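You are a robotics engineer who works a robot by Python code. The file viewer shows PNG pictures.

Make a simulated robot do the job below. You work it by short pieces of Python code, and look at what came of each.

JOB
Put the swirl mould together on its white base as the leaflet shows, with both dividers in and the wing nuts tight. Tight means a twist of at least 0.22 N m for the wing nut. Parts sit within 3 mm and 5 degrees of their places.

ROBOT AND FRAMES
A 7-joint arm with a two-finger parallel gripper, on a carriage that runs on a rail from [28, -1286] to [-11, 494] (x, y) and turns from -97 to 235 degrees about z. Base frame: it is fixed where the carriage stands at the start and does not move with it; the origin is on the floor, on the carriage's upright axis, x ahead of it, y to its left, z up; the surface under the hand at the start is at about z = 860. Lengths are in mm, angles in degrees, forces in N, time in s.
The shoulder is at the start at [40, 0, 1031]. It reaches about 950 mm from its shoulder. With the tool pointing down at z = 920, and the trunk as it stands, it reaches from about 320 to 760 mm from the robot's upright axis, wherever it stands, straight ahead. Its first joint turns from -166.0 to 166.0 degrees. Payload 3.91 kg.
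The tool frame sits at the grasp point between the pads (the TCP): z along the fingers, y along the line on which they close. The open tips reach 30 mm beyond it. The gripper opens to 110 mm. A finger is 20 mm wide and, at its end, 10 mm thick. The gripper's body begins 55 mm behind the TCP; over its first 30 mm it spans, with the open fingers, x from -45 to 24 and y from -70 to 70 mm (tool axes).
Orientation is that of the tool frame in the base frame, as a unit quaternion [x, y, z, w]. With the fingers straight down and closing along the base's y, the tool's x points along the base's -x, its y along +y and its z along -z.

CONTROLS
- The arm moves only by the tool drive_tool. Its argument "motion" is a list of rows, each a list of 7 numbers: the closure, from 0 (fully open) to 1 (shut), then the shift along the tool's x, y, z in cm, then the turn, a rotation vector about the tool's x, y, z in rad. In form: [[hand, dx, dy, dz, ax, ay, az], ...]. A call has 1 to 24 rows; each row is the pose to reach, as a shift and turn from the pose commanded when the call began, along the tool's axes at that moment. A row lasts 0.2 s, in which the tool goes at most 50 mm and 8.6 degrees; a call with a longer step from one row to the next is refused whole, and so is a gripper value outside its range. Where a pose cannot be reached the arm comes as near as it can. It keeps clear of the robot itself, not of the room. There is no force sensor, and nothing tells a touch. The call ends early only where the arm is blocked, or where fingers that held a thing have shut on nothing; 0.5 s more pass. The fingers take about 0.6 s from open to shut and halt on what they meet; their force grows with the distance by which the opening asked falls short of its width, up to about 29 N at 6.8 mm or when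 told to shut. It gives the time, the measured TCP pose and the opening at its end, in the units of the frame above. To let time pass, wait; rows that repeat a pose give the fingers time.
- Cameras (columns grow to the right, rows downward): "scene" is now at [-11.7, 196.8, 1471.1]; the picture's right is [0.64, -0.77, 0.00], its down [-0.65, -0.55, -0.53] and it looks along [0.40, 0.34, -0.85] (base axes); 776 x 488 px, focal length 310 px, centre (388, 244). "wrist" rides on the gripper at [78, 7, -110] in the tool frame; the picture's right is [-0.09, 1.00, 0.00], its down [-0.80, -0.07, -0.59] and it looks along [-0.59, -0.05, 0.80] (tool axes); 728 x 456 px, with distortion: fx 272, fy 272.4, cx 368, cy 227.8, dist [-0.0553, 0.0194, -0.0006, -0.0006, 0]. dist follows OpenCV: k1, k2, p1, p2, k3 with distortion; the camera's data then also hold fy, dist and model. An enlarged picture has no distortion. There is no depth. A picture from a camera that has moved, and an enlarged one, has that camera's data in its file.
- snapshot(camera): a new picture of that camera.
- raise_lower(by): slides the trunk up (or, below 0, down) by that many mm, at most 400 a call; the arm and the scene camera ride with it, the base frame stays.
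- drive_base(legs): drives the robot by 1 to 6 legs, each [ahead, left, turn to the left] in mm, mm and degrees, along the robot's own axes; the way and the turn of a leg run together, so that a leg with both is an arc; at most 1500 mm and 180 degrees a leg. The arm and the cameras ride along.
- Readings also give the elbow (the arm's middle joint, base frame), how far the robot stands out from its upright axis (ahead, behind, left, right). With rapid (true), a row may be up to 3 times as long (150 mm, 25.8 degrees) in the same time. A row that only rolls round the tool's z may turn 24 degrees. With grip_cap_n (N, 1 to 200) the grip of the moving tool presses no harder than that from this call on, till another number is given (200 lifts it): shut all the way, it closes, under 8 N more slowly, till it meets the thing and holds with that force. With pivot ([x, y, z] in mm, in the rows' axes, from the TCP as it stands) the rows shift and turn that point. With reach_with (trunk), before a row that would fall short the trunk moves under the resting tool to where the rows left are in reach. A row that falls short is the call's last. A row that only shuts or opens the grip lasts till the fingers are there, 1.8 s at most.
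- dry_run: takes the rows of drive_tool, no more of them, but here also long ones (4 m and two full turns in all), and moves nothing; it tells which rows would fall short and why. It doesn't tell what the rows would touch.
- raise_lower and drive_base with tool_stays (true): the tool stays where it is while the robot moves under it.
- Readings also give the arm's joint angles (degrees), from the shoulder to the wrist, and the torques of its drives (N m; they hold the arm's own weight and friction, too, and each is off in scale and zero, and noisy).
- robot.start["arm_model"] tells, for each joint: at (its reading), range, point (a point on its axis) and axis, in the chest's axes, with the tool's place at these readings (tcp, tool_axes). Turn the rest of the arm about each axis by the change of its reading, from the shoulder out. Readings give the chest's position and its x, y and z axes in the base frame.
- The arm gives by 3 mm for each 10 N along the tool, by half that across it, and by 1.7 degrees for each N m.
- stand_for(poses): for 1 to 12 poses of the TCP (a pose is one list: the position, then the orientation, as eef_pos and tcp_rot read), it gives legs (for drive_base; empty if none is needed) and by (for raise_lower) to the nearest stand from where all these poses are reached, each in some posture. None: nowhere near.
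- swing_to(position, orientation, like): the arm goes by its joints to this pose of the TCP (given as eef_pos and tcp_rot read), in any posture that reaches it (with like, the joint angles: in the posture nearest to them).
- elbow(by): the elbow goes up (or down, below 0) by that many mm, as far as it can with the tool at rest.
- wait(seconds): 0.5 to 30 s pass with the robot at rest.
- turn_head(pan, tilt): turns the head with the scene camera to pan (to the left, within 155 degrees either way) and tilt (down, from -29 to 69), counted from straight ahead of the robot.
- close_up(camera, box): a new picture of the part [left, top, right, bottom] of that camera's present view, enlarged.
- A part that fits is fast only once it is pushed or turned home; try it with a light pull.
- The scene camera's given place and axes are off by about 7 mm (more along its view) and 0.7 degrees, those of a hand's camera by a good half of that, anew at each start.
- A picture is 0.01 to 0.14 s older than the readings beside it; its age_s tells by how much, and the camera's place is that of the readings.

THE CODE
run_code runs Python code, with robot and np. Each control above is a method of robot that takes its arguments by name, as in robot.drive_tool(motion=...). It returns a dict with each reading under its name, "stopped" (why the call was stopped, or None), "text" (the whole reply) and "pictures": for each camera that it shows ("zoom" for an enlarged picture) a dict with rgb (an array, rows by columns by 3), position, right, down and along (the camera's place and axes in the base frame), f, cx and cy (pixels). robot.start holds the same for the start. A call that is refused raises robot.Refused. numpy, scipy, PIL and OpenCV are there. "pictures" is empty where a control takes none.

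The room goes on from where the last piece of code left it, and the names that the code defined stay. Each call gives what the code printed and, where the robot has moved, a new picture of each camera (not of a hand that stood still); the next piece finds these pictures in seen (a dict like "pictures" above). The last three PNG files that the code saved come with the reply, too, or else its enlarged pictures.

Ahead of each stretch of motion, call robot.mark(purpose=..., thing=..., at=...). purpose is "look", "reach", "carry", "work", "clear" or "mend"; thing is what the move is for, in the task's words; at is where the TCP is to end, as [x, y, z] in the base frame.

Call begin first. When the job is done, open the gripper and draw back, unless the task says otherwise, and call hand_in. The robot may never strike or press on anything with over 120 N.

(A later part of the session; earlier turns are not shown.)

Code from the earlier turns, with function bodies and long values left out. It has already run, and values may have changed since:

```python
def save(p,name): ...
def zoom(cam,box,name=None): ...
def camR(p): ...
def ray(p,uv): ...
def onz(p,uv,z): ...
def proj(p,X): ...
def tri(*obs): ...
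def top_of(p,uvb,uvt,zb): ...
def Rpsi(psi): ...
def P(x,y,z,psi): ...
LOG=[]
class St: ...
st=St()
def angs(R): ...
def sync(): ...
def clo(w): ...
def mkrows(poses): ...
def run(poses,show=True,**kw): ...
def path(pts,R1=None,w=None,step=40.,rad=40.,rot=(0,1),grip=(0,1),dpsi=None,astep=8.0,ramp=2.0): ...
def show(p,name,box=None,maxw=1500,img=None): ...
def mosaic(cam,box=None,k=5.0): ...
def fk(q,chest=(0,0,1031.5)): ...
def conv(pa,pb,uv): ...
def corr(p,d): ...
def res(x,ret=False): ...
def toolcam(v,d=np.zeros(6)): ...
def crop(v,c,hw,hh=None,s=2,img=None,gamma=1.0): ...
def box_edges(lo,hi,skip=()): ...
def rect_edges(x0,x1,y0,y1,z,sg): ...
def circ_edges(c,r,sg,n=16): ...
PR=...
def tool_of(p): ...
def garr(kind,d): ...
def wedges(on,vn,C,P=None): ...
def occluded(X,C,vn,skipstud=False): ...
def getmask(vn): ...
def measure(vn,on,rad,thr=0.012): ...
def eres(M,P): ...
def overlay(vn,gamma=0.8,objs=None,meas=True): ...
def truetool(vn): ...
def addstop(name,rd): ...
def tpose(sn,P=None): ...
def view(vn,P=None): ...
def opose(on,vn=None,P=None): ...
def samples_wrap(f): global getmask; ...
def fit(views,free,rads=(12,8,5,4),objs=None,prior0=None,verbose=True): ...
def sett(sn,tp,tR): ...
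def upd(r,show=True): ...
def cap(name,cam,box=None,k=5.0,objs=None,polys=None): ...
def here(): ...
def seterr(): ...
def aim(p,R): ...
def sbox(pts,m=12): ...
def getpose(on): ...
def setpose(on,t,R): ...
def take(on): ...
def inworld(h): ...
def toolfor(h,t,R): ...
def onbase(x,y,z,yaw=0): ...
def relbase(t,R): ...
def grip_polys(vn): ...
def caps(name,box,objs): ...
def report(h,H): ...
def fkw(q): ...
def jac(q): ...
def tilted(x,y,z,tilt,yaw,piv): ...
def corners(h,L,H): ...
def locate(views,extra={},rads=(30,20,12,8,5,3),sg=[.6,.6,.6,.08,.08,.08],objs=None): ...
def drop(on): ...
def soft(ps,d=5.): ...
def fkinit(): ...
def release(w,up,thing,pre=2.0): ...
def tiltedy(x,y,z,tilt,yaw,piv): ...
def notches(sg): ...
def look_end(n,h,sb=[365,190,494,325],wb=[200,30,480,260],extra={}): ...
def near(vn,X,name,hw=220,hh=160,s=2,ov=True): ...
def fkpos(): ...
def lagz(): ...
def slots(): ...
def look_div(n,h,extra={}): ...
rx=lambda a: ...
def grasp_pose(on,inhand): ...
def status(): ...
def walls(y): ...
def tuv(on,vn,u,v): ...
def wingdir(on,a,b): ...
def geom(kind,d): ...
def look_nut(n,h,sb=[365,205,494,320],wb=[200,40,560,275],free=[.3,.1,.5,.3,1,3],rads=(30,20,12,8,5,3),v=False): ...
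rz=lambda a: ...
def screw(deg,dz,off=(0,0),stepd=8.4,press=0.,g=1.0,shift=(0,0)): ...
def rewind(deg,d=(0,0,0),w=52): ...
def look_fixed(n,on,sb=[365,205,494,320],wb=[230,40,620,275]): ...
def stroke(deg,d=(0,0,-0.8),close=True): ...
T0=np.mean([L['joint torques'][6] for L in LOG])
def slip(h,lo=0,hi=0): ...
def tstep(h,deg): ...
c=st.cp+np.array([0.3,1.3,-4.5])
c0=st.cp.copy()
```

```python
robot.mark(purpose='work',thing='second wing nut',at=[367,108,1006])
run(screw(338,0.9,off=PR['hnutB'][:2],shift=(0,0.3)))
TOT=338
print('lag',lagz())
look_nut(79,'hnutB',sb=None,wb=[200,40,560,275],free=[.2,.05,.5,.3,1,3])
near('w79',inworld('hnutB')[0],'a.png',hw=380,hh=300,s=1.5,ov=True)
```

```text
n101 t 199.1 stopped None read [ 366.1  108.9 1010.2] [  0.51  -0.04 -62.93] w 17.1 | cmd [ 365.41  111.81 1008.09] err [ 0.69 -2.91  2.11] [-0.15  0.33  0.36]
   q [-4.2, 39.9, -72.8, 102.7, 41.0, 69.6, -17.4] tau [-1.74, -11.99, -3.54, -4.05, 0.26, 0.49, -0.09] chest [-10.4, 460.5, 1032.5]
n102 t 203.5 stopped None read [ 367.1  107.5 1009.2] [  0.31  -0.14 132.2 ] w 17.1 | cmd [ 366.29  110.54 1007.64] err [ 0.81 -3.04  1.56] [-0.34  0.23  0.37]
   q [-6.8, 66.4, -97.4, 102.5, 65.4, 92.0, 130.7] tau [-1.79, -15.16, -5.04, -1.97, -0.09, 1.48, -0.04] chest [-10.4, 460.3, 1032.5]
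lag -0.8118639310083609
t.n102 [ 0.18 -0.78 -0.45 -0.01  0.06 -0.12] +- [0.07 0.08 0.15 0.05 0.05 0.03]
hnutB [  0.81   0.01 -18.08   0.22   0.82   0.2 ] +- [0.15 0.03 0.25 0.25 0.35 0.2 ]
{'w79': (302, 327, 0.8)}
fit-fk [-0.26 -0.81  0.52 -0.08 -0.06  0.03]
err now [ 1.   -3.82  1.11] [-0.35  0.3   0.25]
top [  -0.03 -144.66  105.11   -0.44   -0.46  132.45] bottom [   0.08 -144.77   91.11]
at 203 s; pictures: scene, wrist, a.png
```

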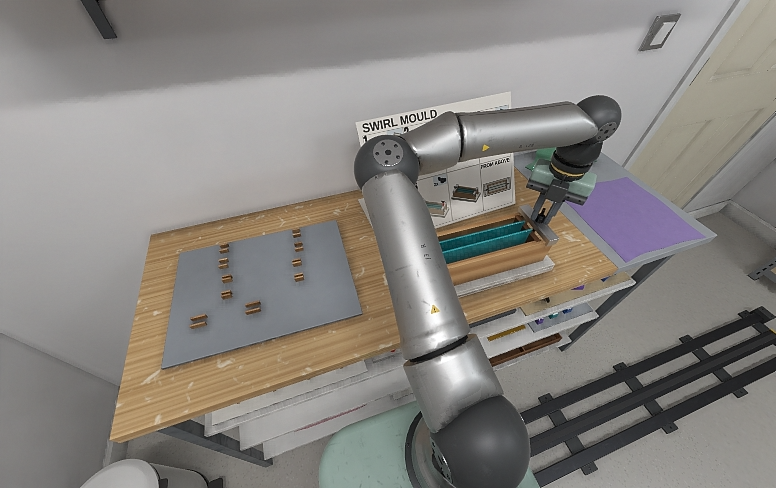

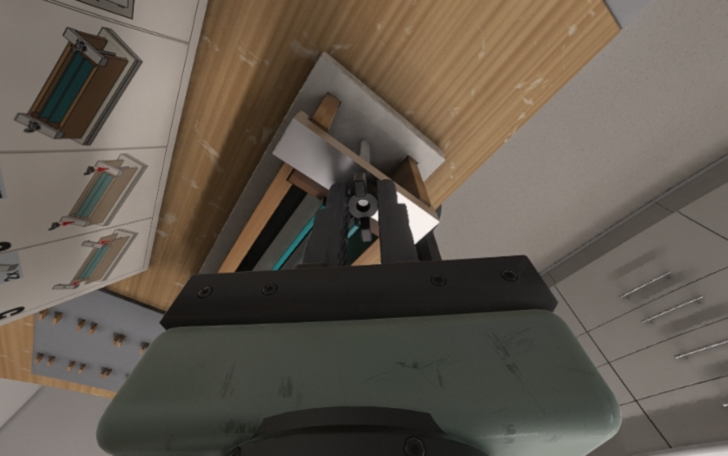

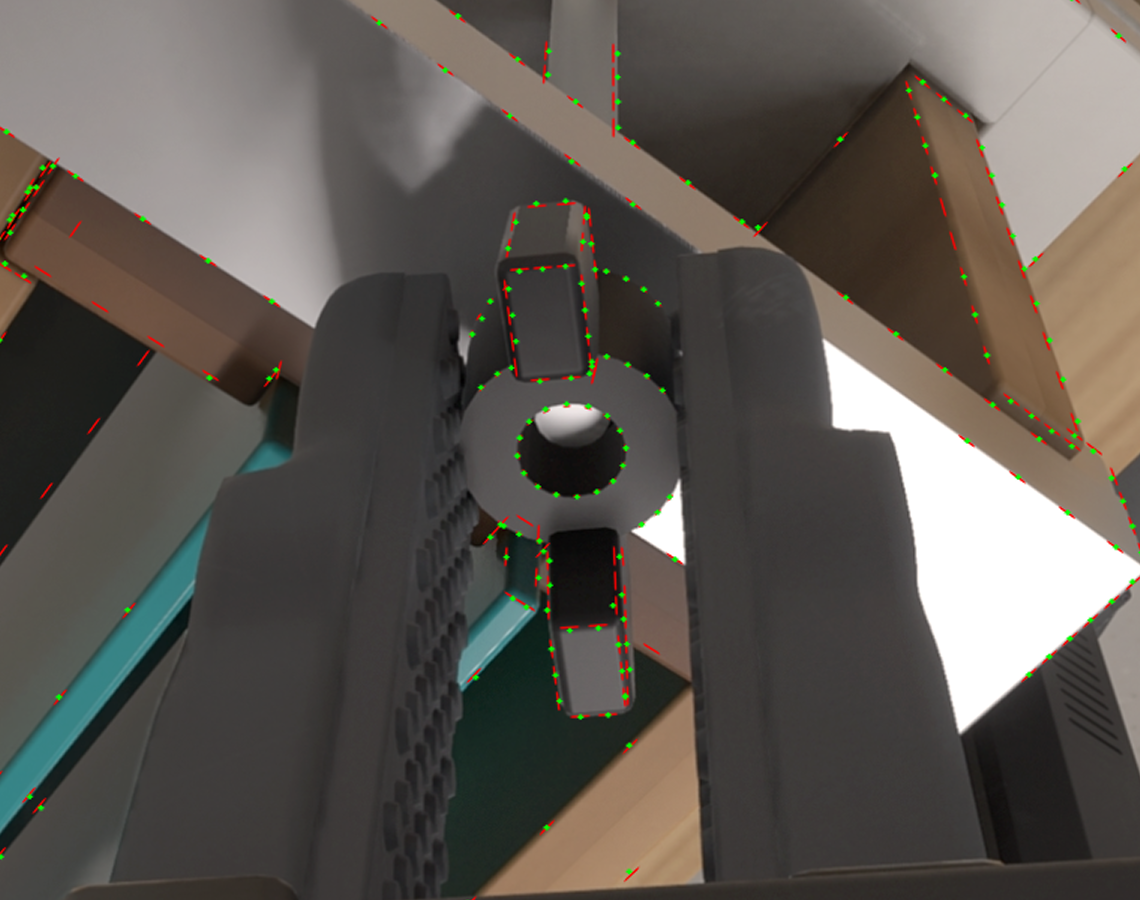

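```python
print(st.r['text'])
for L in LOG[-40:]:
    print(L['t'],np.round(L['eef_pos']),L['joint angles'],[L[k] for k in L if 'elbow' in k])
```

```text
t: 203.5
eef_pos: [367.1, 107.5, 1009.2]
tcp_rot: [0.914, -0.405, 0.0, -0.003]
grip_width: 17.1
joint angles: [-6.8, 66.4, -97.4, 102.5, 65.4, 92.0, 130.7]
joint torques: [-1.79, -15.16, -5.04, -1.97, -0.09, 1.48, -0.04]
elbow: [378.6, 465.6, 1187.7]
joints allow a turn about the tool's z of: [40.0, -340.0]
trunk travel left (down, up): [-477.0, 113.0]
robot x, y, heading: [-12.1, 458.7, 0.6]
stands out: [468.0, 209.0, 245.0, 1958.0]
chest position: [-10.4, 460.3, 1032.5]
chest axes: [[1.0, 0.0079, 0.0002], [-0.0079, 1.0, 0.0002], [-0.0002, -0.0002, 1.0]]
head pan, tilt: [-17.9, 49.9]
114.0 [366. 397. 995.] [-6.9, 1.3, -18.6, 130.5, 0.9, 47.3, -11.7] [[75.8, 455.9, 1412.7]]
115.3 [ 365.  396. 1034.] [-7.1, -2.7, -18.1, 127.4, -0.9, 54.0, -9.8] [[49.3, 451.7, 1414.2]]
117.6 [322. 700. 925.] [-31.1, 13.8, 8.6, 128.6, -3.7, 37.5, 47.0] [[138.2, 534.3, 1389.7]]
118.8 [327. 699. 905.] [-30.7, 16.9, 8.2, 128.5, -3.7, 34.9, 46.8] [[149.9, 538.9, 1384.2]]
119.5 [327. 700. 899.] [-31.3, 17.4, 8.0, 129.0, -4.5, 33.7, 47.4] [[153.8, 543.4, 1383.4]]
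124.3 [ 367.  397. 1024.] [-3.1, -1.1, -14.1, 127.5, -0.3, 53.6, -163.2] [[60.9, 453.3, 1413.4]]
125.1 [ 366.  395. 1020.] [-3.0, -0.4, -14.3, 127.5, 0.0, 53.4, -163.7] [[62.9, 452.8, 1414.8]]
125.9 [ 365.  395. 1017.] [-2.9, -0.3, -14.3, 127.9, 0.1, 52.7, -164.1] [[66.4, 451.2, 1409.9]]
126.4 [ 366.  396. 1016.] [-2.9, -0.3, -14.3, 128.1, 0.1, 52.5, -163.8] [[66.4, 451.2, 1409.9]]
130.8 [ 368.  396. 1013.] [-2.0, 0.3, -13.5, 128.0, 0.4, 52.2, 0.6] [[67.8, 452.1, 1411.6]]
131.7 [ 368.  396. 1011.] [-2.1, 0.5, -13.5, 128.3, 0.3, 51.6, 0.7] [[72.6, 450.7, 1410.8]]
132.3 [ 367.  396. 1011.] [-2.1, 0.5, -13.4, 128.3, 0.3, 51.5, 0.8] [[72.6, 450.7, 1410.8]]
136.7 [ 365.  396. 1010.] [-2.2, 0.4, -13.6, 128.5, 0.3, 51.5, 166.8] [[68.2, 454.6, 1410.8]]
140.6 [ 367.  396. 1009.] [1.6, 0.5, -9.9, 128.5, 0.4, 51.5, -170.5] [[69.0, 451.7, 1411.0]]
145.2 [ 367.  397. 1009.] [0.4, 0.5, -11.0, 128.6, 0.3, 51.2, 167.9] [[68.6, 451.5, 1408.1]]
149.3 [ 367.  396. 1010.] [2.2, 0.5, -9.2, 128.5, 0.1, 51.4, -54.0] [[69.1, 455.6, 1413.7]]
152.4 [ 366.  396. 1009.] [1.3, 0.6, -10.3, 128.5, 0.6, 51.2, 167.6] [[69.0, 453.1, 1408.0]]
156.3 [ 366.  394. 1007.] [4.6, 0.8, -7.0, 128.5, 0.2, 51.4, -170.5] [[74.2, 452.5, 1415.7]]
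160.9 [ 366.  396. 1007.] [2.3, 0.6, -9.2, 128.8, 0.5, 50.9, 167.6] [[72.4, 452.6, 1412.3]]
165.4 [ 366.  396. 1008.] [5.4, 0.7, -6.0, 128.6, 0.3, 51.1, -170.2] [[72.4, 452.6, 1412.3]]
169.1 [ 367.  395. 1008.] [3.0, 0.8, -8.5, 128.8, 0.4, 50.9, 119.8] [[69.1, 456.0, 1412.5]]
171.9 [ 368.  395. 1008.] [5.3, 0.9, -6.1, 128.5, 0.4, 51.2, -84.4] [[69.1, 456.0, 1412.5]]
173.9 [ 367.  395. 1008.] [4.9, 0.7, -6.5, 128.8, 0.2, 50.8, -35.9] [[73.1, 452.9, 1409.6]]
174.9 [ 367.  395. 1008.] [4.8, 0.6, -6.7, 128.9, 0.3, 50.7, -12.1] [[70.3, 451.2, 1409.3]]
175.8 [ 367.  395. 1008.] [4.7, 0.6, -6.8, 129.0, 0.4, 50.6, 11.4] [[71.3, 452.3, 1409.3]]
177.1 [ 367.  395. 1008.] [4.6, 0.7, -6.9, 128.8, 0.4, 50.9, 21.5] [[70.0, 450.6, 1411.9]]
178.1 [ 367.  395. 1008.] [4.5, 0.7, -7.0, 128.7, 0.3, 51.0, 41.4] [[70.0, 450.6, 1411.9]]
178.6 [ 368.  395. 1008.] [4.5, 0.7, -7.0, 128.7, 0.4, 51.0, 47.3] [[70.0, 450.6, 1411.9]]
179.1 [ 368.  395. 1008.] [4.5, 0.7, -7.1, 128.7, 0.5, 51.0, 53.0] [[70.0, 450.6, 1411.9]]
179.6 [ 367.  395. 1008.] [4.4, 0.7, -7.1, 128.7, 0.5, 51.0, 58.7] [[70.0, 450.6, 1411.9]]
181.9 [ 366.  398. 1049.] [4.3, -2.8, -6.9, 124.9, 0.0, 58.3, 59.4] [[45.2, 457.4, 1411.1]]
185.9 [265. 736. 921.] [-34.1, 13.1, 16.2, 131.3, -5.9, 36.4, -4.1] [[121.7, 539.8, 1393.7]]
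187.1 [262. 734. 897.] [-34.9, 16.1, 15.5, 132.6, -7.7, 32.2, -2.6] [[138.6, 550.3, 1387.5]]
188.0 [263. 735. 894.] [-35.6, 16.4, 15.1, 133.2, -8.6, 30.9, -1.5] [[138.3, 550.1, 1385.9]]
192.3 [ 365.  104. 1025.] [19.1, 22.4, -35.6, 101.0, 15.2, 61.7, -169.6] [[189.8, 382.2, 1370.1]]
193.0 [ 365.  107. 1020.] [18.9, 22.5, -35.4, 101.8, 15.2, 60.9, -169.5] [[185.6, 384.4, 1373.4]]
193.9 [ 367.  108. 1017.] [19.0, 22.8, -35.2, 101.8, 15.3, 60.5, -169.4] [[190.5, 381.7, 1369.7]]
194.5 [ 368.  107. 1011.] [19.1, 23.2, -35.0, 102.3, 15.5, 59.6, -169.6] [[193.1, 384.1, 1366.7]]
199.1 [ 366.  109. 1010.] [-4.2, 39.9, -72.8, 102.7, 41.0, 69.6, -17.4] [[284.4, 445.2, 1314.8]]
203.5 [ 367.  108. 1009.] [-6.8, 66.4, -97.4, 102.5, 65.4, 92.0, 130.7] [[378.6, 465.6, 1187.7]]
at 203 s; pictures: none, as the robot has not moved
```

```python
drop('nutB')
tp,tR=here();t,R=getpose('nutB');print(tp,t,tp-t,PR['nutB'])
ps=rewind(338,d=(t[0]-tp[0],t[1]-tp[1],1.2))
r=robot.dry_run(motion=mkrows(ps));print(r['text'])
print([k for k in r])
```

```text
[ 367.28  106.72 1008.75] [366.76 107.41 990.67] [ 0.53 -0.69 18.08] [366.76 107.41 990.67  -0.44  -0.46 132.28]
would fall short: row 10, 11, 12, 13, 14, 15 (row 10: joint 6, 7 at its end (1 is at the shoulder); short by 1.0 mm and 114.0 degrees; another posture of the arm reaches the last pose; with reach_with the robot looks for a place from which the rows are in reach)
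['stopped', 'text', 'would fall short', 'pictures']
at 203 s; pictures: scene, wrist
```

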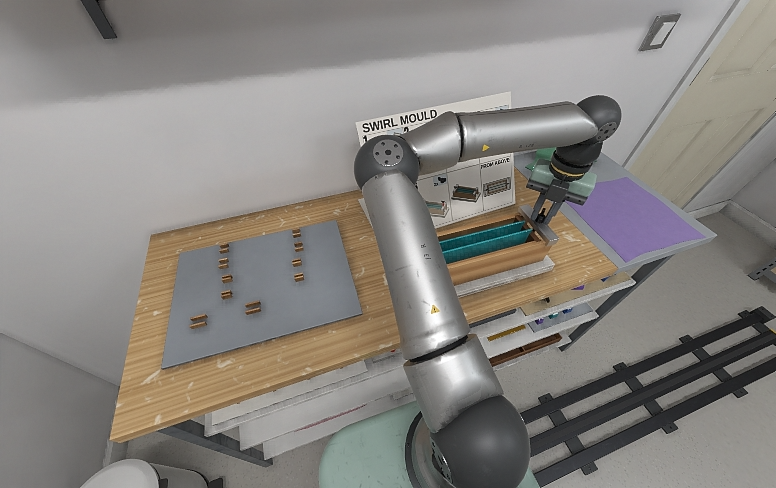

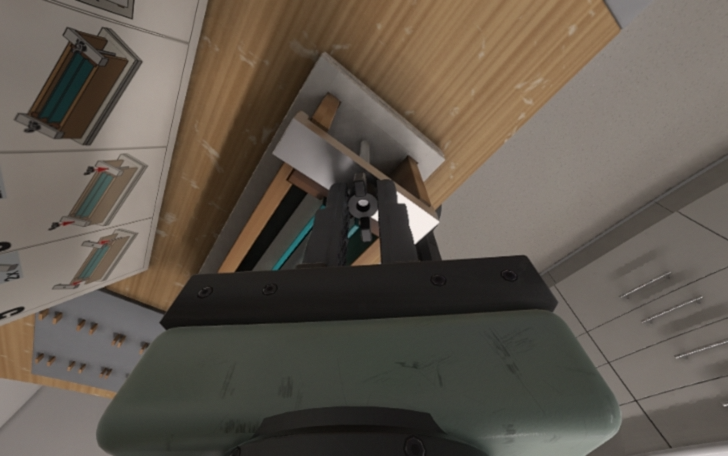

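```python
def mkrows_u(ps):
    rows=mkrows(ps);prev=0.
    for r_ in rows:
        if abs(r_[4])<1e-6 and abs(r_[5])<1e-6:
            a=r_[6];a+=2*np.pi*np.round((prev-a)/(2*np.pi));r_[4]=r_[5]=0.;r_[6]=float(a);prev=a
    return rows
print(np.round(mkrows_u(ps),3))
r=robot.dry_run(motion=mkrows_u(ps));print(r['text'])
print(robot.start['arm_model'])
```

```text
[[ 0.53  0.    0.    0.    0.    0.    0.  ]
 [ 0.53 -0.09 -0.01 -0.12  0.    0.   -0.14]
 [ 0.53 -0.09 -0.01 -0.12  0.    0.   -0.55]
 [ 0.53 -0.09 -0.01 -0.12  0.    0.   -0.96]
 [ 0.53 -0.09 -0.01 -0.12  0.    0.   -1.37]
 [ 0.53 -0.09 -0.01 -0.12  0.    0.   -1.78]
 [ 0.53 -0.09 -0.01 -0.12  0.    0.   -2.2 ]
 [ 0.53 -0.09 -0.01 -0.12  0.    0.   -2.61]
 [ 0.53 -0.09 -0.01 -0.12  0.    0.   -3.02]
 [ 0.53 -0.09 -0.01 -0.12  0.    0.   -3.43]
 [ 0.53 -0.09 -0.01 -0.12  0.    0.   -3.84]
 [ 0.53 -0.09 -0.01 -0.12  0.    0.   -4.25]
 [ 0.53 -0.09 -0.01 -0.12  0.    0.   -4.67]
 [ 0.53 -0.09 -0.01 -0.12  0.    0.   -5.08]
 [ 0.53 -0.09 -0.01 -0.12  0.    0.   -5.49]
 [ 0.53 -0.09 -0.01 -0.12  0.    0.   -5.9 ]]
every row is in reach
{'at': [-6.69, 4.55, 3.8, 100.19, -0.32, 75.26, 10.56], 'range': [[-164.0, 164.0], [-84.0, 118.0], [-147.0, 147.0], [2.0, 147.0], [-164.0, 164.0], [-115.0, 115.0], [-172.0, 172.0]], 'point': [[40.0, 0.0, -160.0], [40.0, 0.0, 0.0], [49.0, 1.1, 113.6], [107.0, 10.4, 375.8], [226.0, 32.3, 383.1], [458.7, 75.7, 320.8], [458.8, 75.7, 250.8]], 'axis': [[0.0, 0.0, -1.0], [-0.1164, 0.9932, 0.0], [0.0788, 0.0092, 0.9968], [-0.1819, 0.9833, 0.0053], [0.9508, 0.1772, -0.2543], [-0.1833, 0.9831, -0.0001], [0.0001, -0.0001, -1.0]], 'slides': [False, False, False, False, False, False, False], 'tcp': [458.8, 75.7, 115.8], 'tool_axes': [[-1.0, 0.0001, -0.0001], [0.0001, 1.0, -0.0001], [0.0001, -0.0001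, -1.0]]}
at 203 s; pictures: scene, wrist
```

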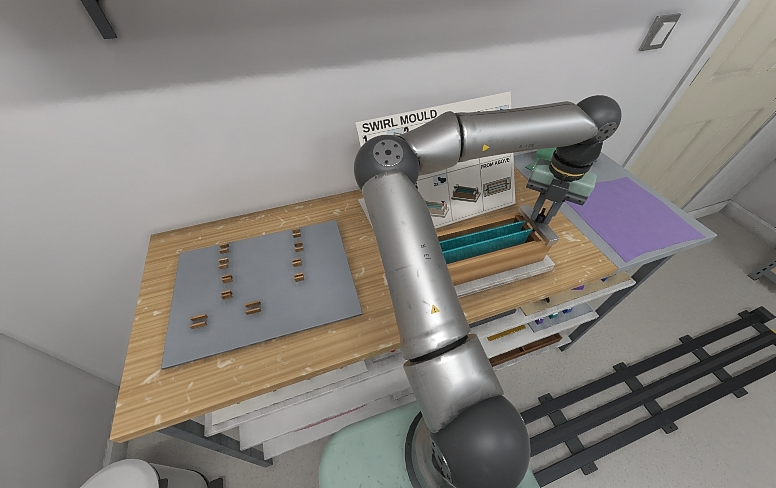

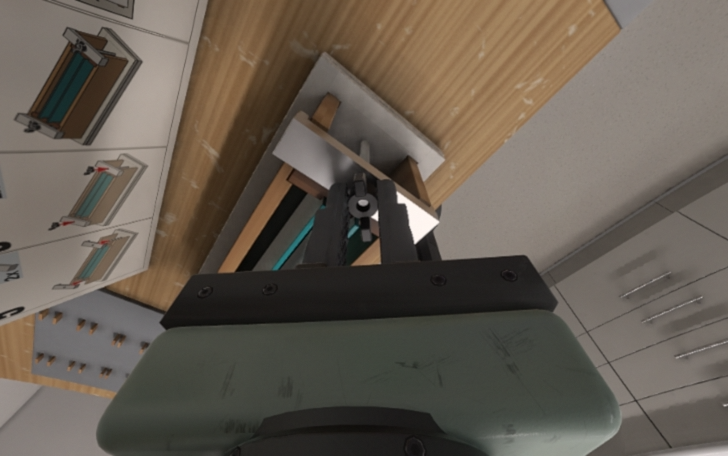

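```python
def jac(q):
    p0,R0_=fkw(q);J=np.zeros((6,7))
    for i in range(7):
        qq=np.array(q,float);qq[i]+=0.01;p,R=fkw(qq);J[:3,i]=(p-p0)/0.01;J[3:,i]=(R*R0_.inv()).as_rotvec(degrees=True)/0.01
    return J
def simroll(q,deg,W=np.ones(7)):
    q=np.array(q,float);n=int(abs(deg)/2)+1
    for i in range(n):
        J=jac(q)*W;q=q+W*(np.linalg.pinv(J)@np.array([0,0,0,0,0,-deg/n]))
    return q
q0=[19.1,23.2,-35.0,102.3,15.5,59.6,-169.6]
q1=simroll(q0,173);q2=simroll(q1,165);print(q1,q2)
print(simroll(st.r['joint angles'],-338))
```

```text
[ -4.92  40.39 -73.71 102.65  41.36  69.35 -17.72] [ -6.66  66.72 -97.91 101.96  65.35  92.87 130.69]
[  19.49   23.14  -34.44  102.33   15.47   59.4  -169.65]
at 203 s; pictures: none, as the robot has not moved
```

```python
run(rewind(338,d=(-0.5,0.7,1.0)))
look_fixed(80,'nutB',sb=None,wb=[200,40,560,275])
near('w80',getpose('nutB')[0],'a.png',hw=480,hh=300,s=1.2,ov=True)
```

```text
n103 t 207.4 stopped None read [ 368.4  108.4 1008.2] [  0.76  -0.11 109.95] w 52.2 | cmd [ 365.79  111.24 1008.64] err [ 2.61 -2.84 -0.44] [0.1  0.26 0.12]
   q [19.6, 23.4, -34.4, 102.5, 15.7, 59.4, -169.5] tau [-0.19, -13.59, -1.69, -6.82, -0.09, 0.09, -0.14] chest [-10.3, 460.4, 1032.1]
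t.n103 [ 0.07 -0.46 -1.34 -0.07 -0.   -0.11] +- [0.07 0.09 0.14 0.05 0.05 0.04]
nutB [366.88 107.31 990.83  -0.47  -0.4  133.47] +- [0.09 0.2  0.34 0.29 0.32 0.24]
{'w80': (296, 333, 0.54)}
fit-fk [ 0.74 -0.37  0.34 -0.09 -0.13 -0.  ]
err now [ 2.68 -3.3  -1.78] [0.04 0.26 0.01]
nutB [   0.09 -144.76  105.27   -0.46   -0.4   133.65]
tool-nut [ 1.59  0.63 16.02] rel yaw 23.638403910057093
at 207 s; pictures: scene, wrist, a.png
```

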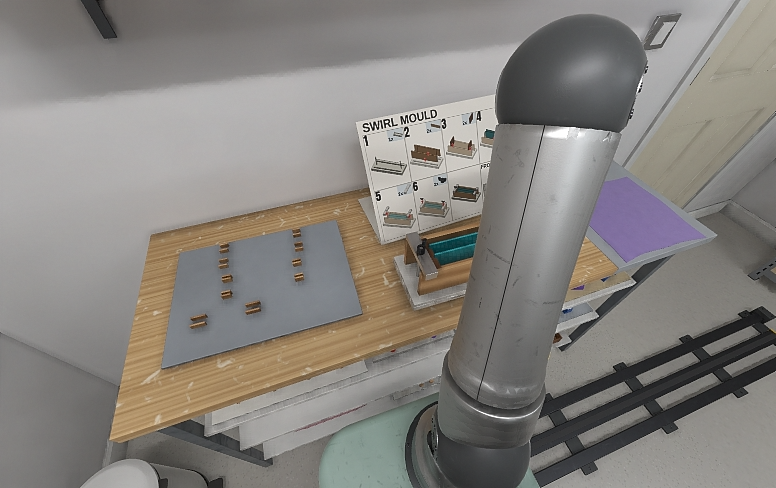

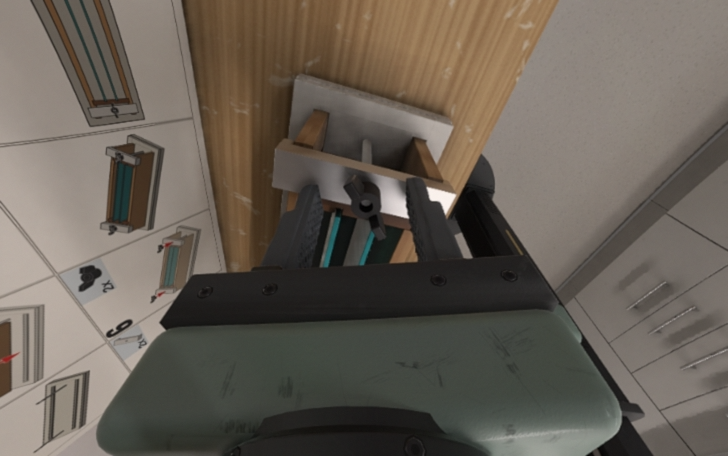

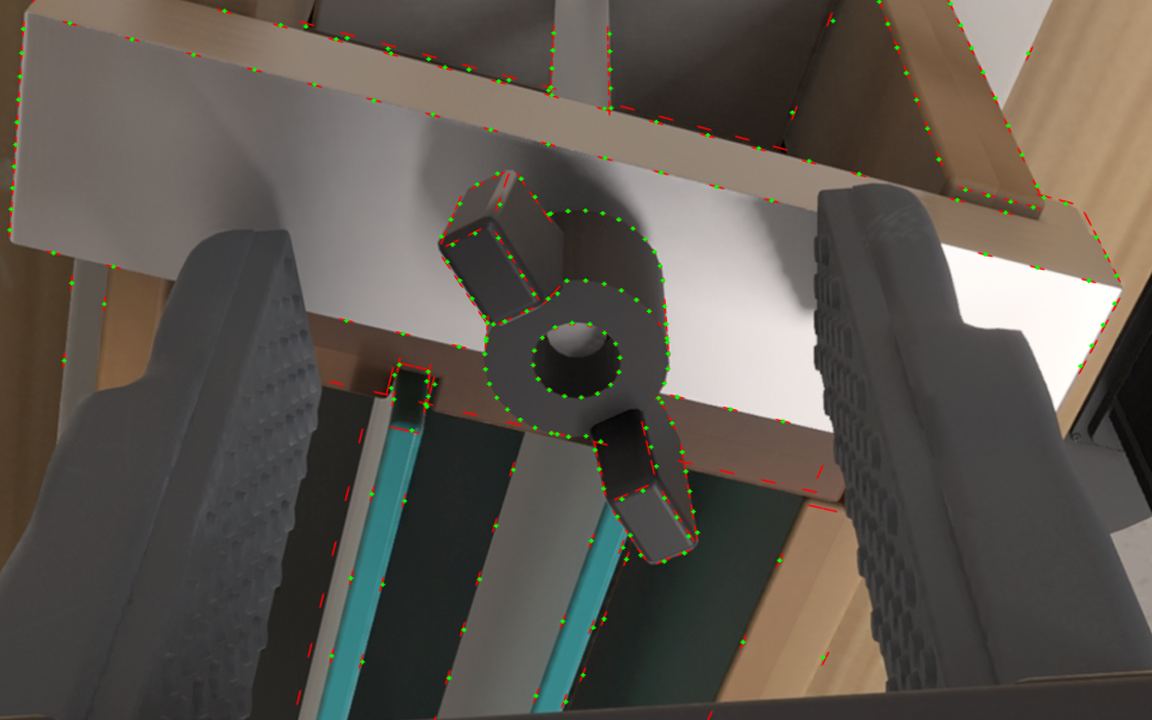

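```python
run(stroke(222,d=(0.2,-0.1,-1.9)));TOT+=222
PR['nutB'][5]-=222;PR['nutB'][2]-=0.77
run(rewind(222,d=(-0.4,0,1.6)))
look_fixed(81,'nutB',sb=None,wb=[200,40,560,275])
near('w81',getpose('nutB')[0],'a.png',hw=480,hh=300,s=1.2,ov=True)
```

```text
n104 t 210.3 stopped None read [ 367.7  107.8 1007.3] [   0.19   -0.29 -112.49] w 15.7 | cmd [ 365.99  111.14 1006.74] err [ 1.71 -3.34  0.56] [-0.46  0.09 -0.32]
   q [-6.8, 48.3, -81.7, 103.0, 50.2, 75.5, 25.3] tau [-1.83, -13.54, -4.88, -3.39, -0.26, 1.45, -0.09] chest [-10.2, 460.2, 1032.0]
n105 t 213.2 stopped None read [ 365.8  110.1 1009.4] [  0.6   -0.14 109.95] w 51.7 | cmd [ 365.59  111.14 1008.34] err [ 0.21 -1.04  1.06] [-0.06  0.23  0.12]
   q [20.5, 22.8, -33.1, 102.9, 14.7, 58.9, -168.7] tau [-0.66, -14.5, -1.5, -6.62, -0.06, 0.09, -0.08] chest [-10.2, 459.7, 1032.1]
t.n105 [-0.07 -1.65 -1.76 -0.14  0.06 -0.24] +- [0.07 0.08 0.14 0.05 0.05 0.04]
nutB [367.05 107.3  989.97  -0.42  -0.18 -89.62] +- [0.08 0.2  0.35 0.3  0.3  0.23]
{'w81': (328, 351, 0.67)}
fit-fk [-0.44 -0.26  0.74 -0.04 -0.09 -0.05]
err now [ 0.15 -2.69 -0.7 ] [-0.2   0.29 -0.11]
nutB [   0.26 -144.77  104.41   -0.42   -0.18  -89.45]
tool-nut [-1.31  1.15 17.67] rel yaw -19.335365820013095
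at 213 s; pictures: scene, wrist, a.png
```

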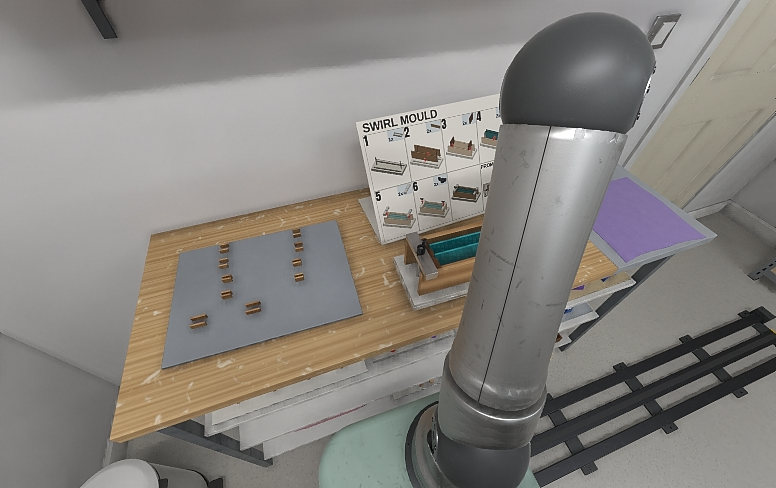

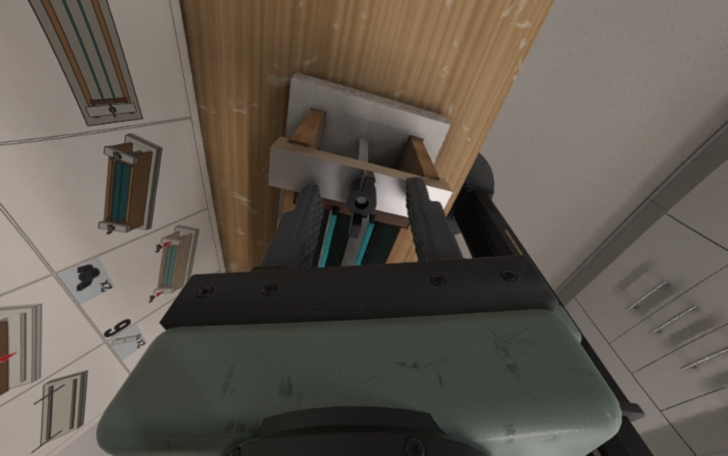

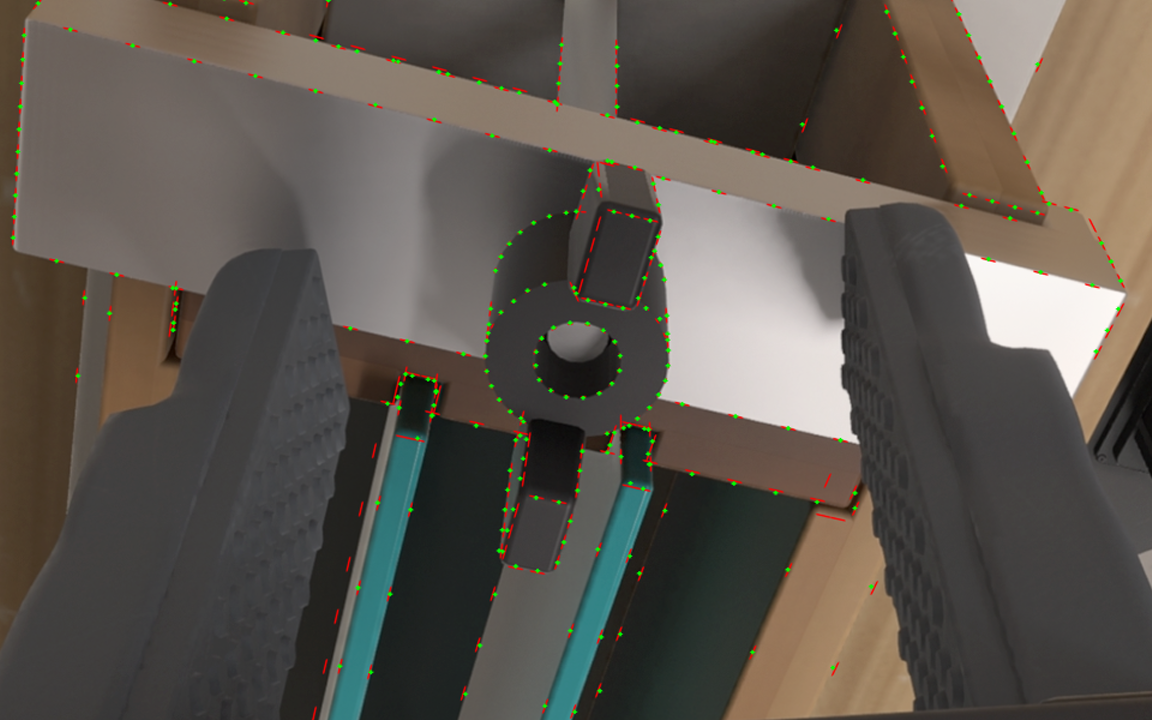

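```python
run(stroke(338,d=(0.3,-0.2,-1.7)));TOT+=338
PR['nutB'][5]-=338;PR['nutB'][2]-=1.17
print(st.r['elbow'])
run(rewind(338,d=(-0.2,0,1.4)))
look_fixed(82,'nutB',sb=None,wb=[200,40,560,275])
near('w82',getpose('nutB')[0],'a.png',hw=480,hh=300,s=1.2,ov=True)
```

```text
n106 t 217.1 stopped None read [ 366.8  107.8 1007.7] [  0.72  -0.07 131.95] w 16.0 | cmd [ 365.89  110.94 1006.64] err [ 0.91 -3.14  1.06] [0.06 0.3  0.12]
   q [-6.8, 66.9, -97.5, 102.9, 65.8, 92.4, 130.6] tau [-1.02, -15.64, -7.22, -3.41, 0.62, -0.22, -0.03] chest [-10.5, 459.9, 1032.5]
[379.9, 467.5, 1186.7]
n107 t 221.0 stopped None read [ 366.7  108.5 1008.8] [  0.45   0.24 110.04] w 52.0 | cmd [ 365.69  110.94 1008.04] err [ 1.01 -2.44  0.76] [-0.21  0.62  0.22]
   q [20.1, 23.0, -33.7, 102.6, 14.8, 59.3, -169.1] tau [-0.06, -14.16, -1.35, -6.75, -0.07, 0.11, -0.07] chest [-10.1, 459.7, 1031.7]
t.n107 [-1.07 -0.98 -0.98 -0.01 -0.01 -0.11] +- [0.07 0.08 0.14 0.05 0.05 0.04]
nutB [ 366.99  107.23  988.94   -0.44   -0.18 -429.21] +- [0.08 0.21 0.36 0.32 0.3  0.21]
{'w82': (325, 346, 0.65)}
fit-fk [-0.48 -0.37 -0.11 -0.07  0.01 -0.09]
err now [-0.06 -3.42 -0.22] [-0.21  0.6   0.11]
nutB [   0.21 -144.84  103.38   -0.44   -0.18  -69.04]
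tool-nut [-1.36  0.29 18.88] rel yaw 0.8597398949425497
at 221 s; pictures: scene, wrist, a.png
```

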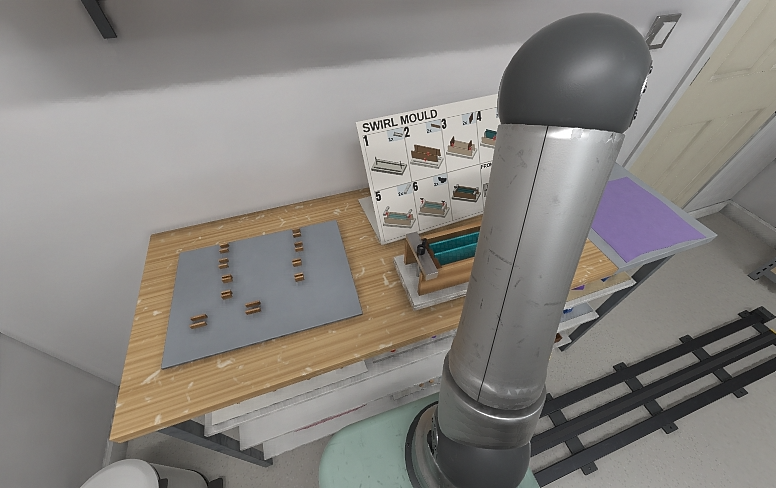

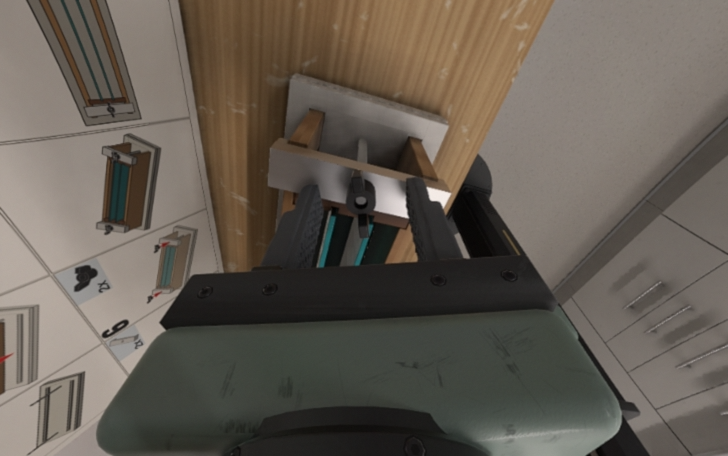

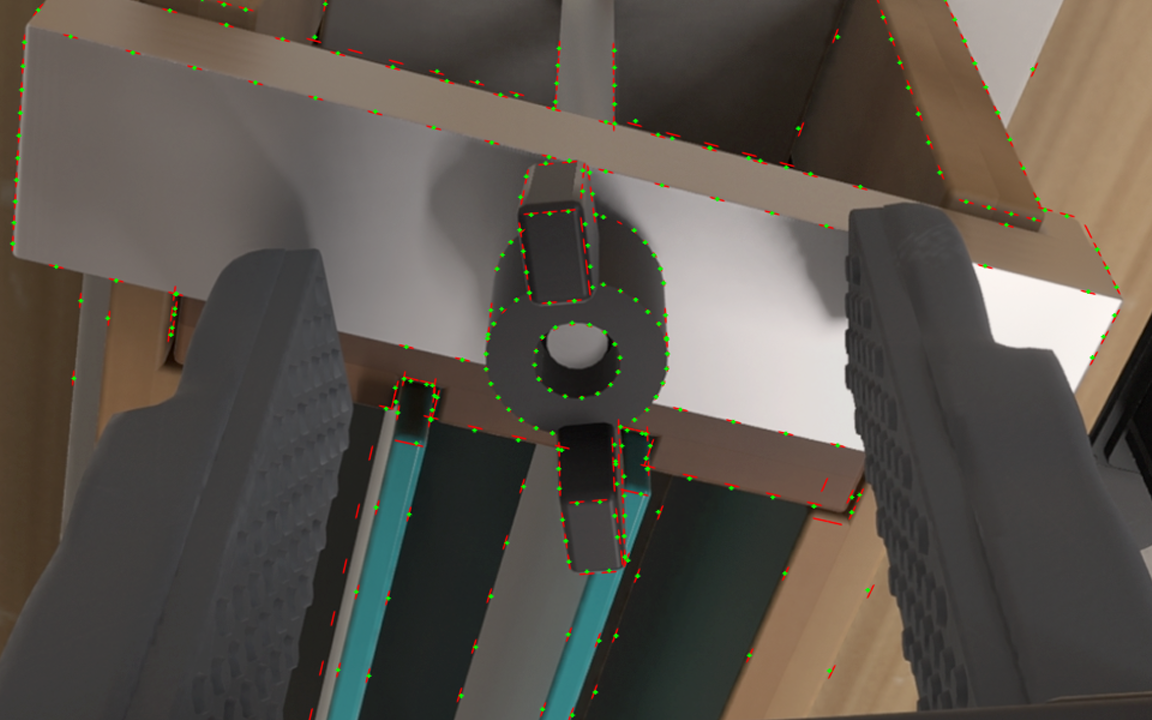

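```python
run(stroke(338,d=(0.4,0,-1.7)));TOT+=338
PR['nutB'][5]-=338-720;PR['nutB'][2]-=1.17
print(st.r['elbow'])
run(rewind(339,d=(0,0,1.1)))
look_fixed(83,'nutB',sb=None,wb=[200,40,560,275])
near('w83',getpose('nutB')[0],'a.png',hw=480,hh=300,s=1.2,ov=True)
```

```text
n108 t 224.8 stopped None read [ 367.2  107.6 1009.1] [  0.57  -0.13 131.84] w 16.9 | cmd [ 366.09  110.94 1006.34] err [ 1.11 -3.34  2.76] [-0.09  0.24  0.01]
   q [-6.7, 66.7, -97.5, 102.6, 65.6, 92.3, 130.8] tau [-1.02, -16.66, -6.77, -2.72, 0.15, 0.92, -0.05] chest [-11.2, 460.7, 1031.7]
[378.7, 468.0, 1186.3]
n109 t 228.7 stopped None read [ 366.9  107.8 1006.7] [  0.54   0.18 111.19] w 51.7 | cmd [ 366.09  110.94 1007.44] err [ 0.81 -3.14 -0.74] [-0.11  0.55  0.36]
   q [19.9, 23.3, -33.9, 102.6, 15.1, 59.4, -170.3] tau [-0.47, -14.11, -1.79, -6.69, 0.06, 0.08, -0.03] chest [-10.9, 461.0, 1032.2]
t.n109 [-0.15  0.38 -0.52  0.08  0.07 -0.17] +- [0.07 0.09 0.14 0.05 0.05 0.04]
nutB [367.01 107.22 987.76  -0.49  -0.28 -46.23] +- [0.09 0.2  0.35 0.3  0.33 0.24]
{'w83': (316, 341, 0.63)}
fit-fk [ 0.05 -0.61  0.22 -0.13 -0.11 -0.07]
err now [ 0.66 -2.76 -1.26] [-0.03  0.63  0.19]
nutB [   0.22 -144.85  102.19   -0.49   -0.28  -46.06]
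tool-nut [-0.26  0.96 18.42] rel yaw 22.751763796638983
at 229 s; pictures: scene, wrist, a.png
```

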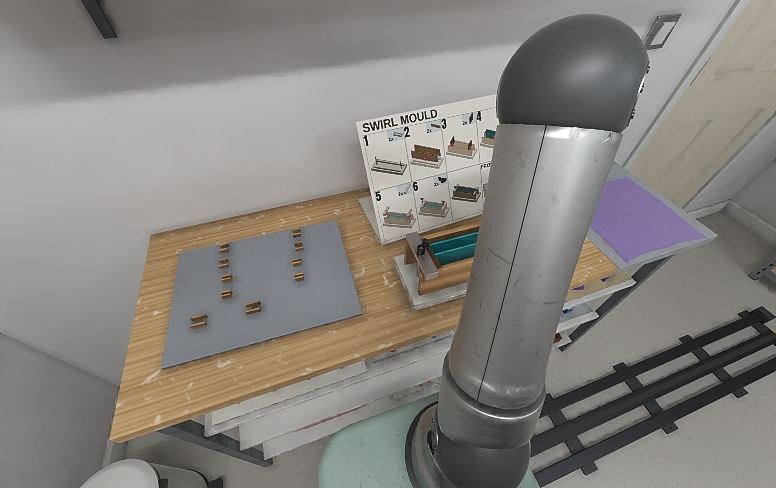

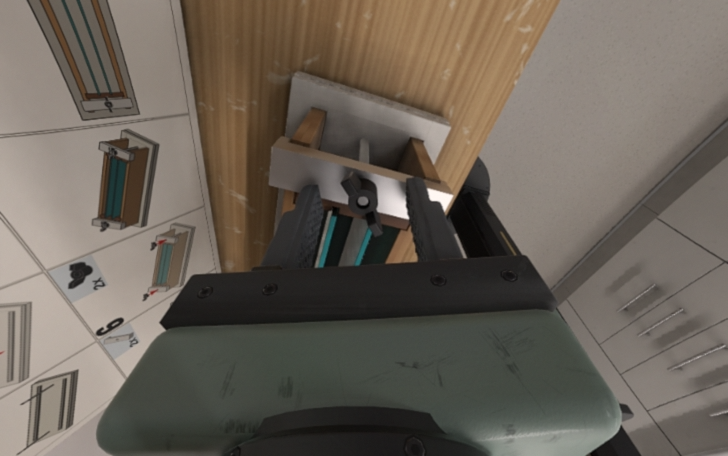

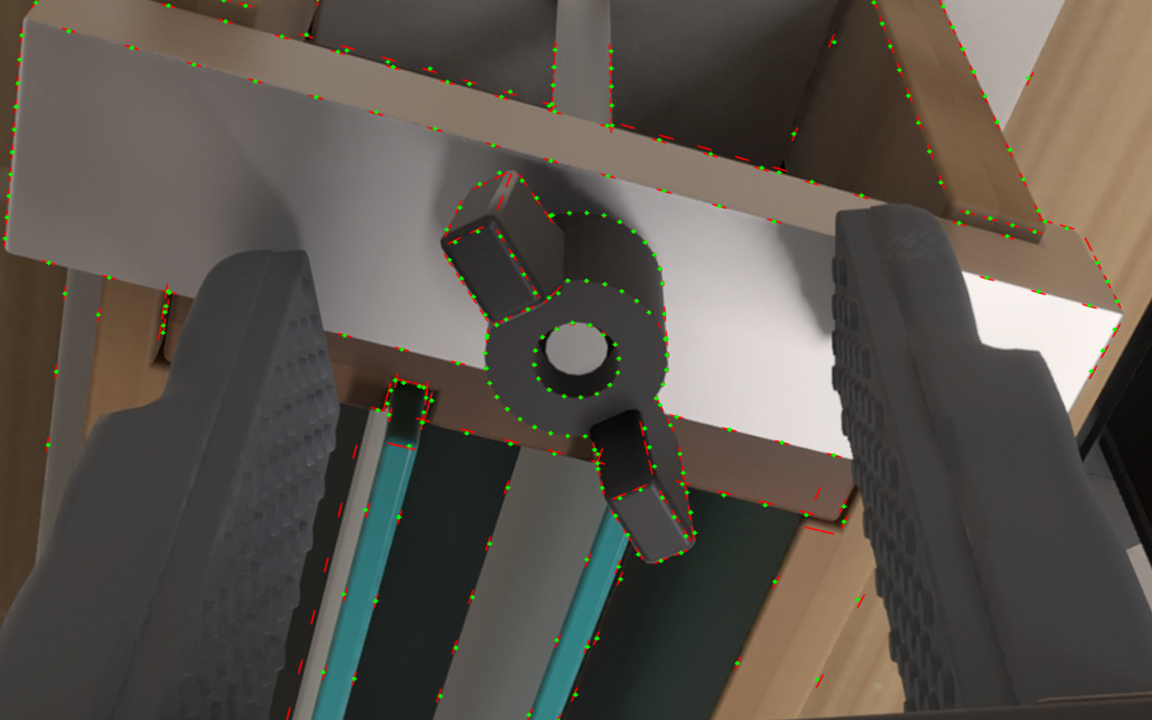

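```python
take('nutB');PR['hnutB'][5]=22.75;PR['hnutB'][:2]=[0,0]
run(stroke(200,d=(0.1,-0.1,-1.2)));TOT+=200
print('tau',st.r['joint torques'][6]-T0,'rel',slip('hnutB',0,0),PR['hnutB'],'TOT',TOT)
near('wq',inworld('hnutB')[0],'a.png',hw=300,hh=220,s=1.5,ov=True)
for L in LOG: 
    if 174<L['t']<180: print(L['t'],L['joint angles'][6],L['joint torques'][6]-T0,L['grip_width'])
```

```text
hnutB [  -1.21    0.1   -18.41   -0.09    1.23 -157.25]
n110 t 231.6 stopped None read [ 367.   107.  1007.4] [  0.41  -0.24 -89.19] w 15.8 | cmd [ 366.19  110.84 1006.24] err [ 0.81 -3.84  1.16] [-0.25  0.13 -0.02]
   q [-5.2, 43.3, -76.2, 102.9, 45.0, 71.5, 5.8] tau [-2.01, -14.18, -5.32, -4.43, -0.09, 1.2, 0.0] chest [-11.0, 460.6, 1031.9]
tau 0.09916666666666667 rel 22.727209484314333 [ -1.18   0.09 -18.53  -0.12   1.33  22.73] TOT 1436
174.9 -12.1 0.02916666666666666 17.0
175.8 11.4 0.1691666666666667 17.0
177.1 21.5 0.14916666666666667 16.9
178.1 41.4 0.1691666666666667 15.9
178.6 47.3 0.2891666666666667 15.9
179.1 53.0 0.2891666666666667 15.9
179.6 58.7 0.39916666666666667 15.9
at 232 s; pictures: scene, wrist, a.png
```

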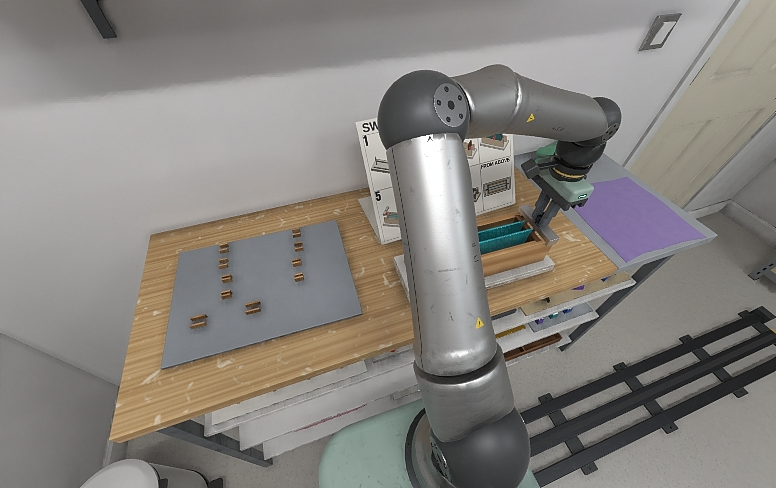

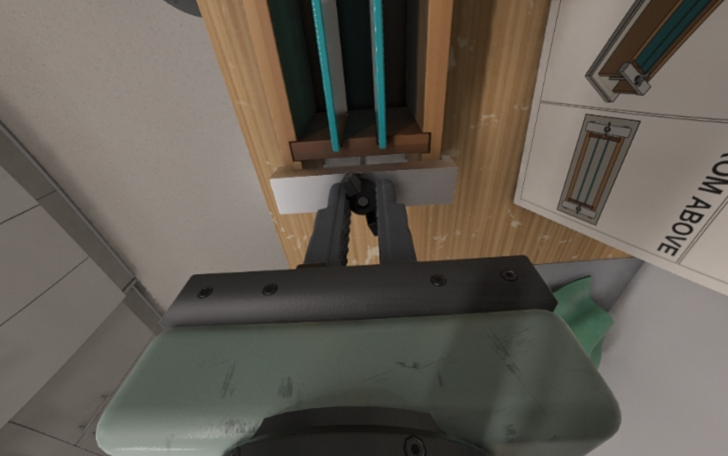

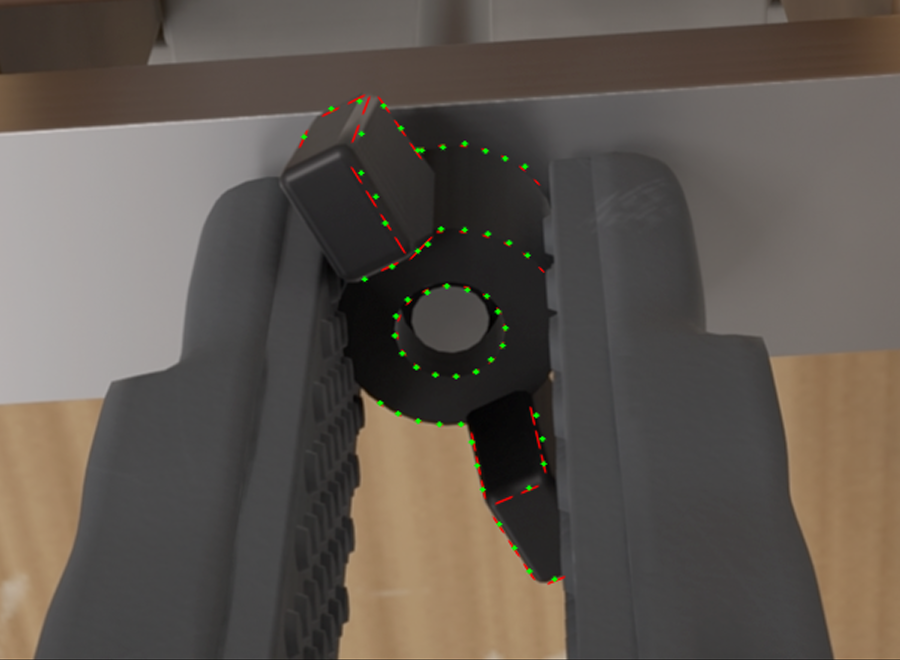

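```python
tq,s=tstep('hnutB',28);TOT+=28
near('wq',inworld('hnutB')[0],'a.png',hw=300,hh=220,s=1.5,ov=True)
```

```text
tau7 0.29 rel 23.4 nut yaw -93.5 w 15.9 lag 0.26 [-1.94, -14.93, -5.7, -4.45, 0.23, 1.33, 0.19] 29.5
at 233 s; pictures: scene, wrist, a.png
```

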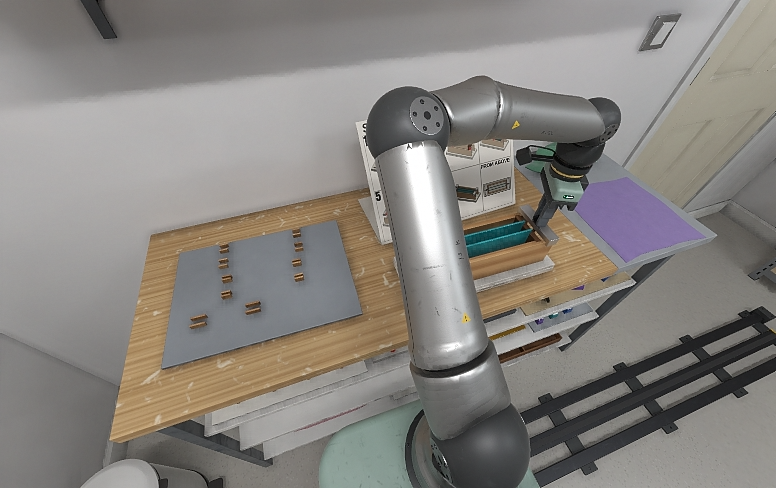

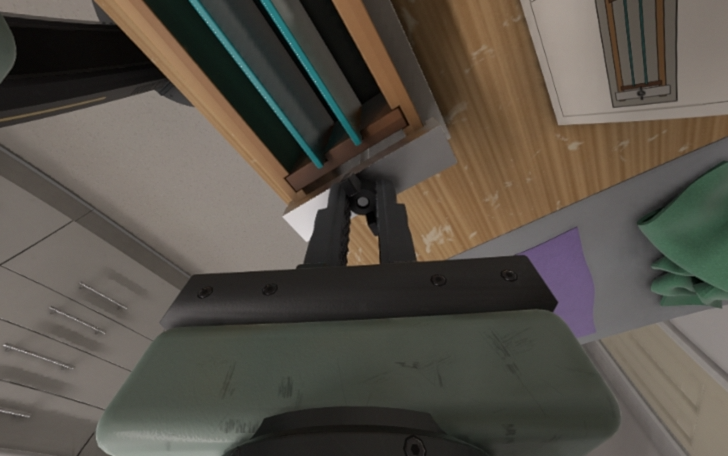

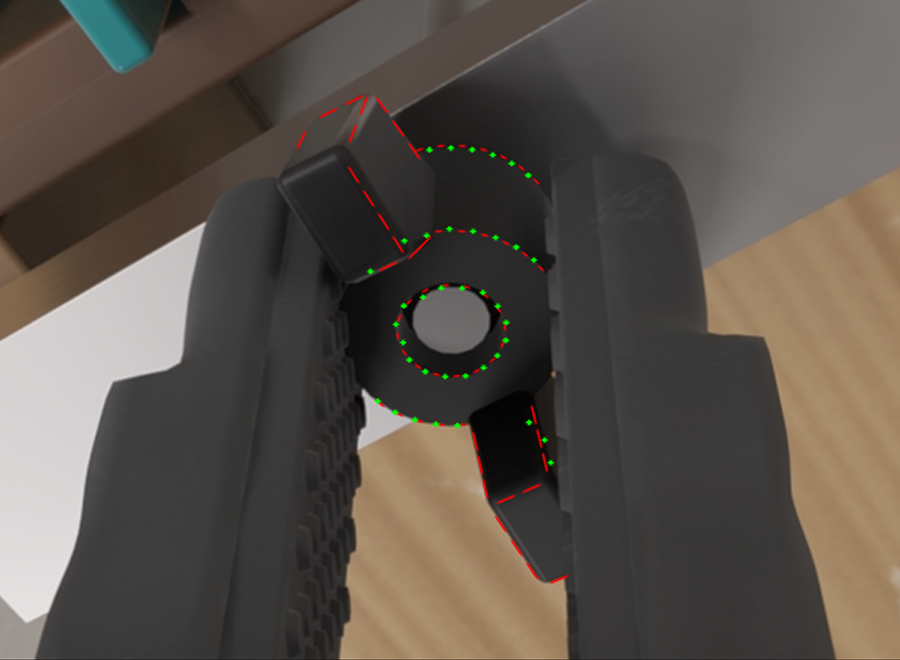

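```python
tq,s=tstep('hnutB',10);TOT+=10
near('wq',inworld('hnutB')[0],'a.png',hw=300,hh=220,s=1.5,ov=True)
T=[]
for i in range(8):
    r=robot.snapshot(camera='wrist')
    if 'joint torques' in r: T.append(r['joint torques'][6]-T0)
print(np.round(T,2), np.mean(T) if T else None)
```

```text
tau7 0.34 rel 24.8 nut yaw -102.1 w 15.9 lag 0.25 [-0.91, -15.13, -6.49, -4.8, 0.34, 0.74, 0.24] 38.7
[] None
at 233 s; pictures: scene, wrist, a.png
```

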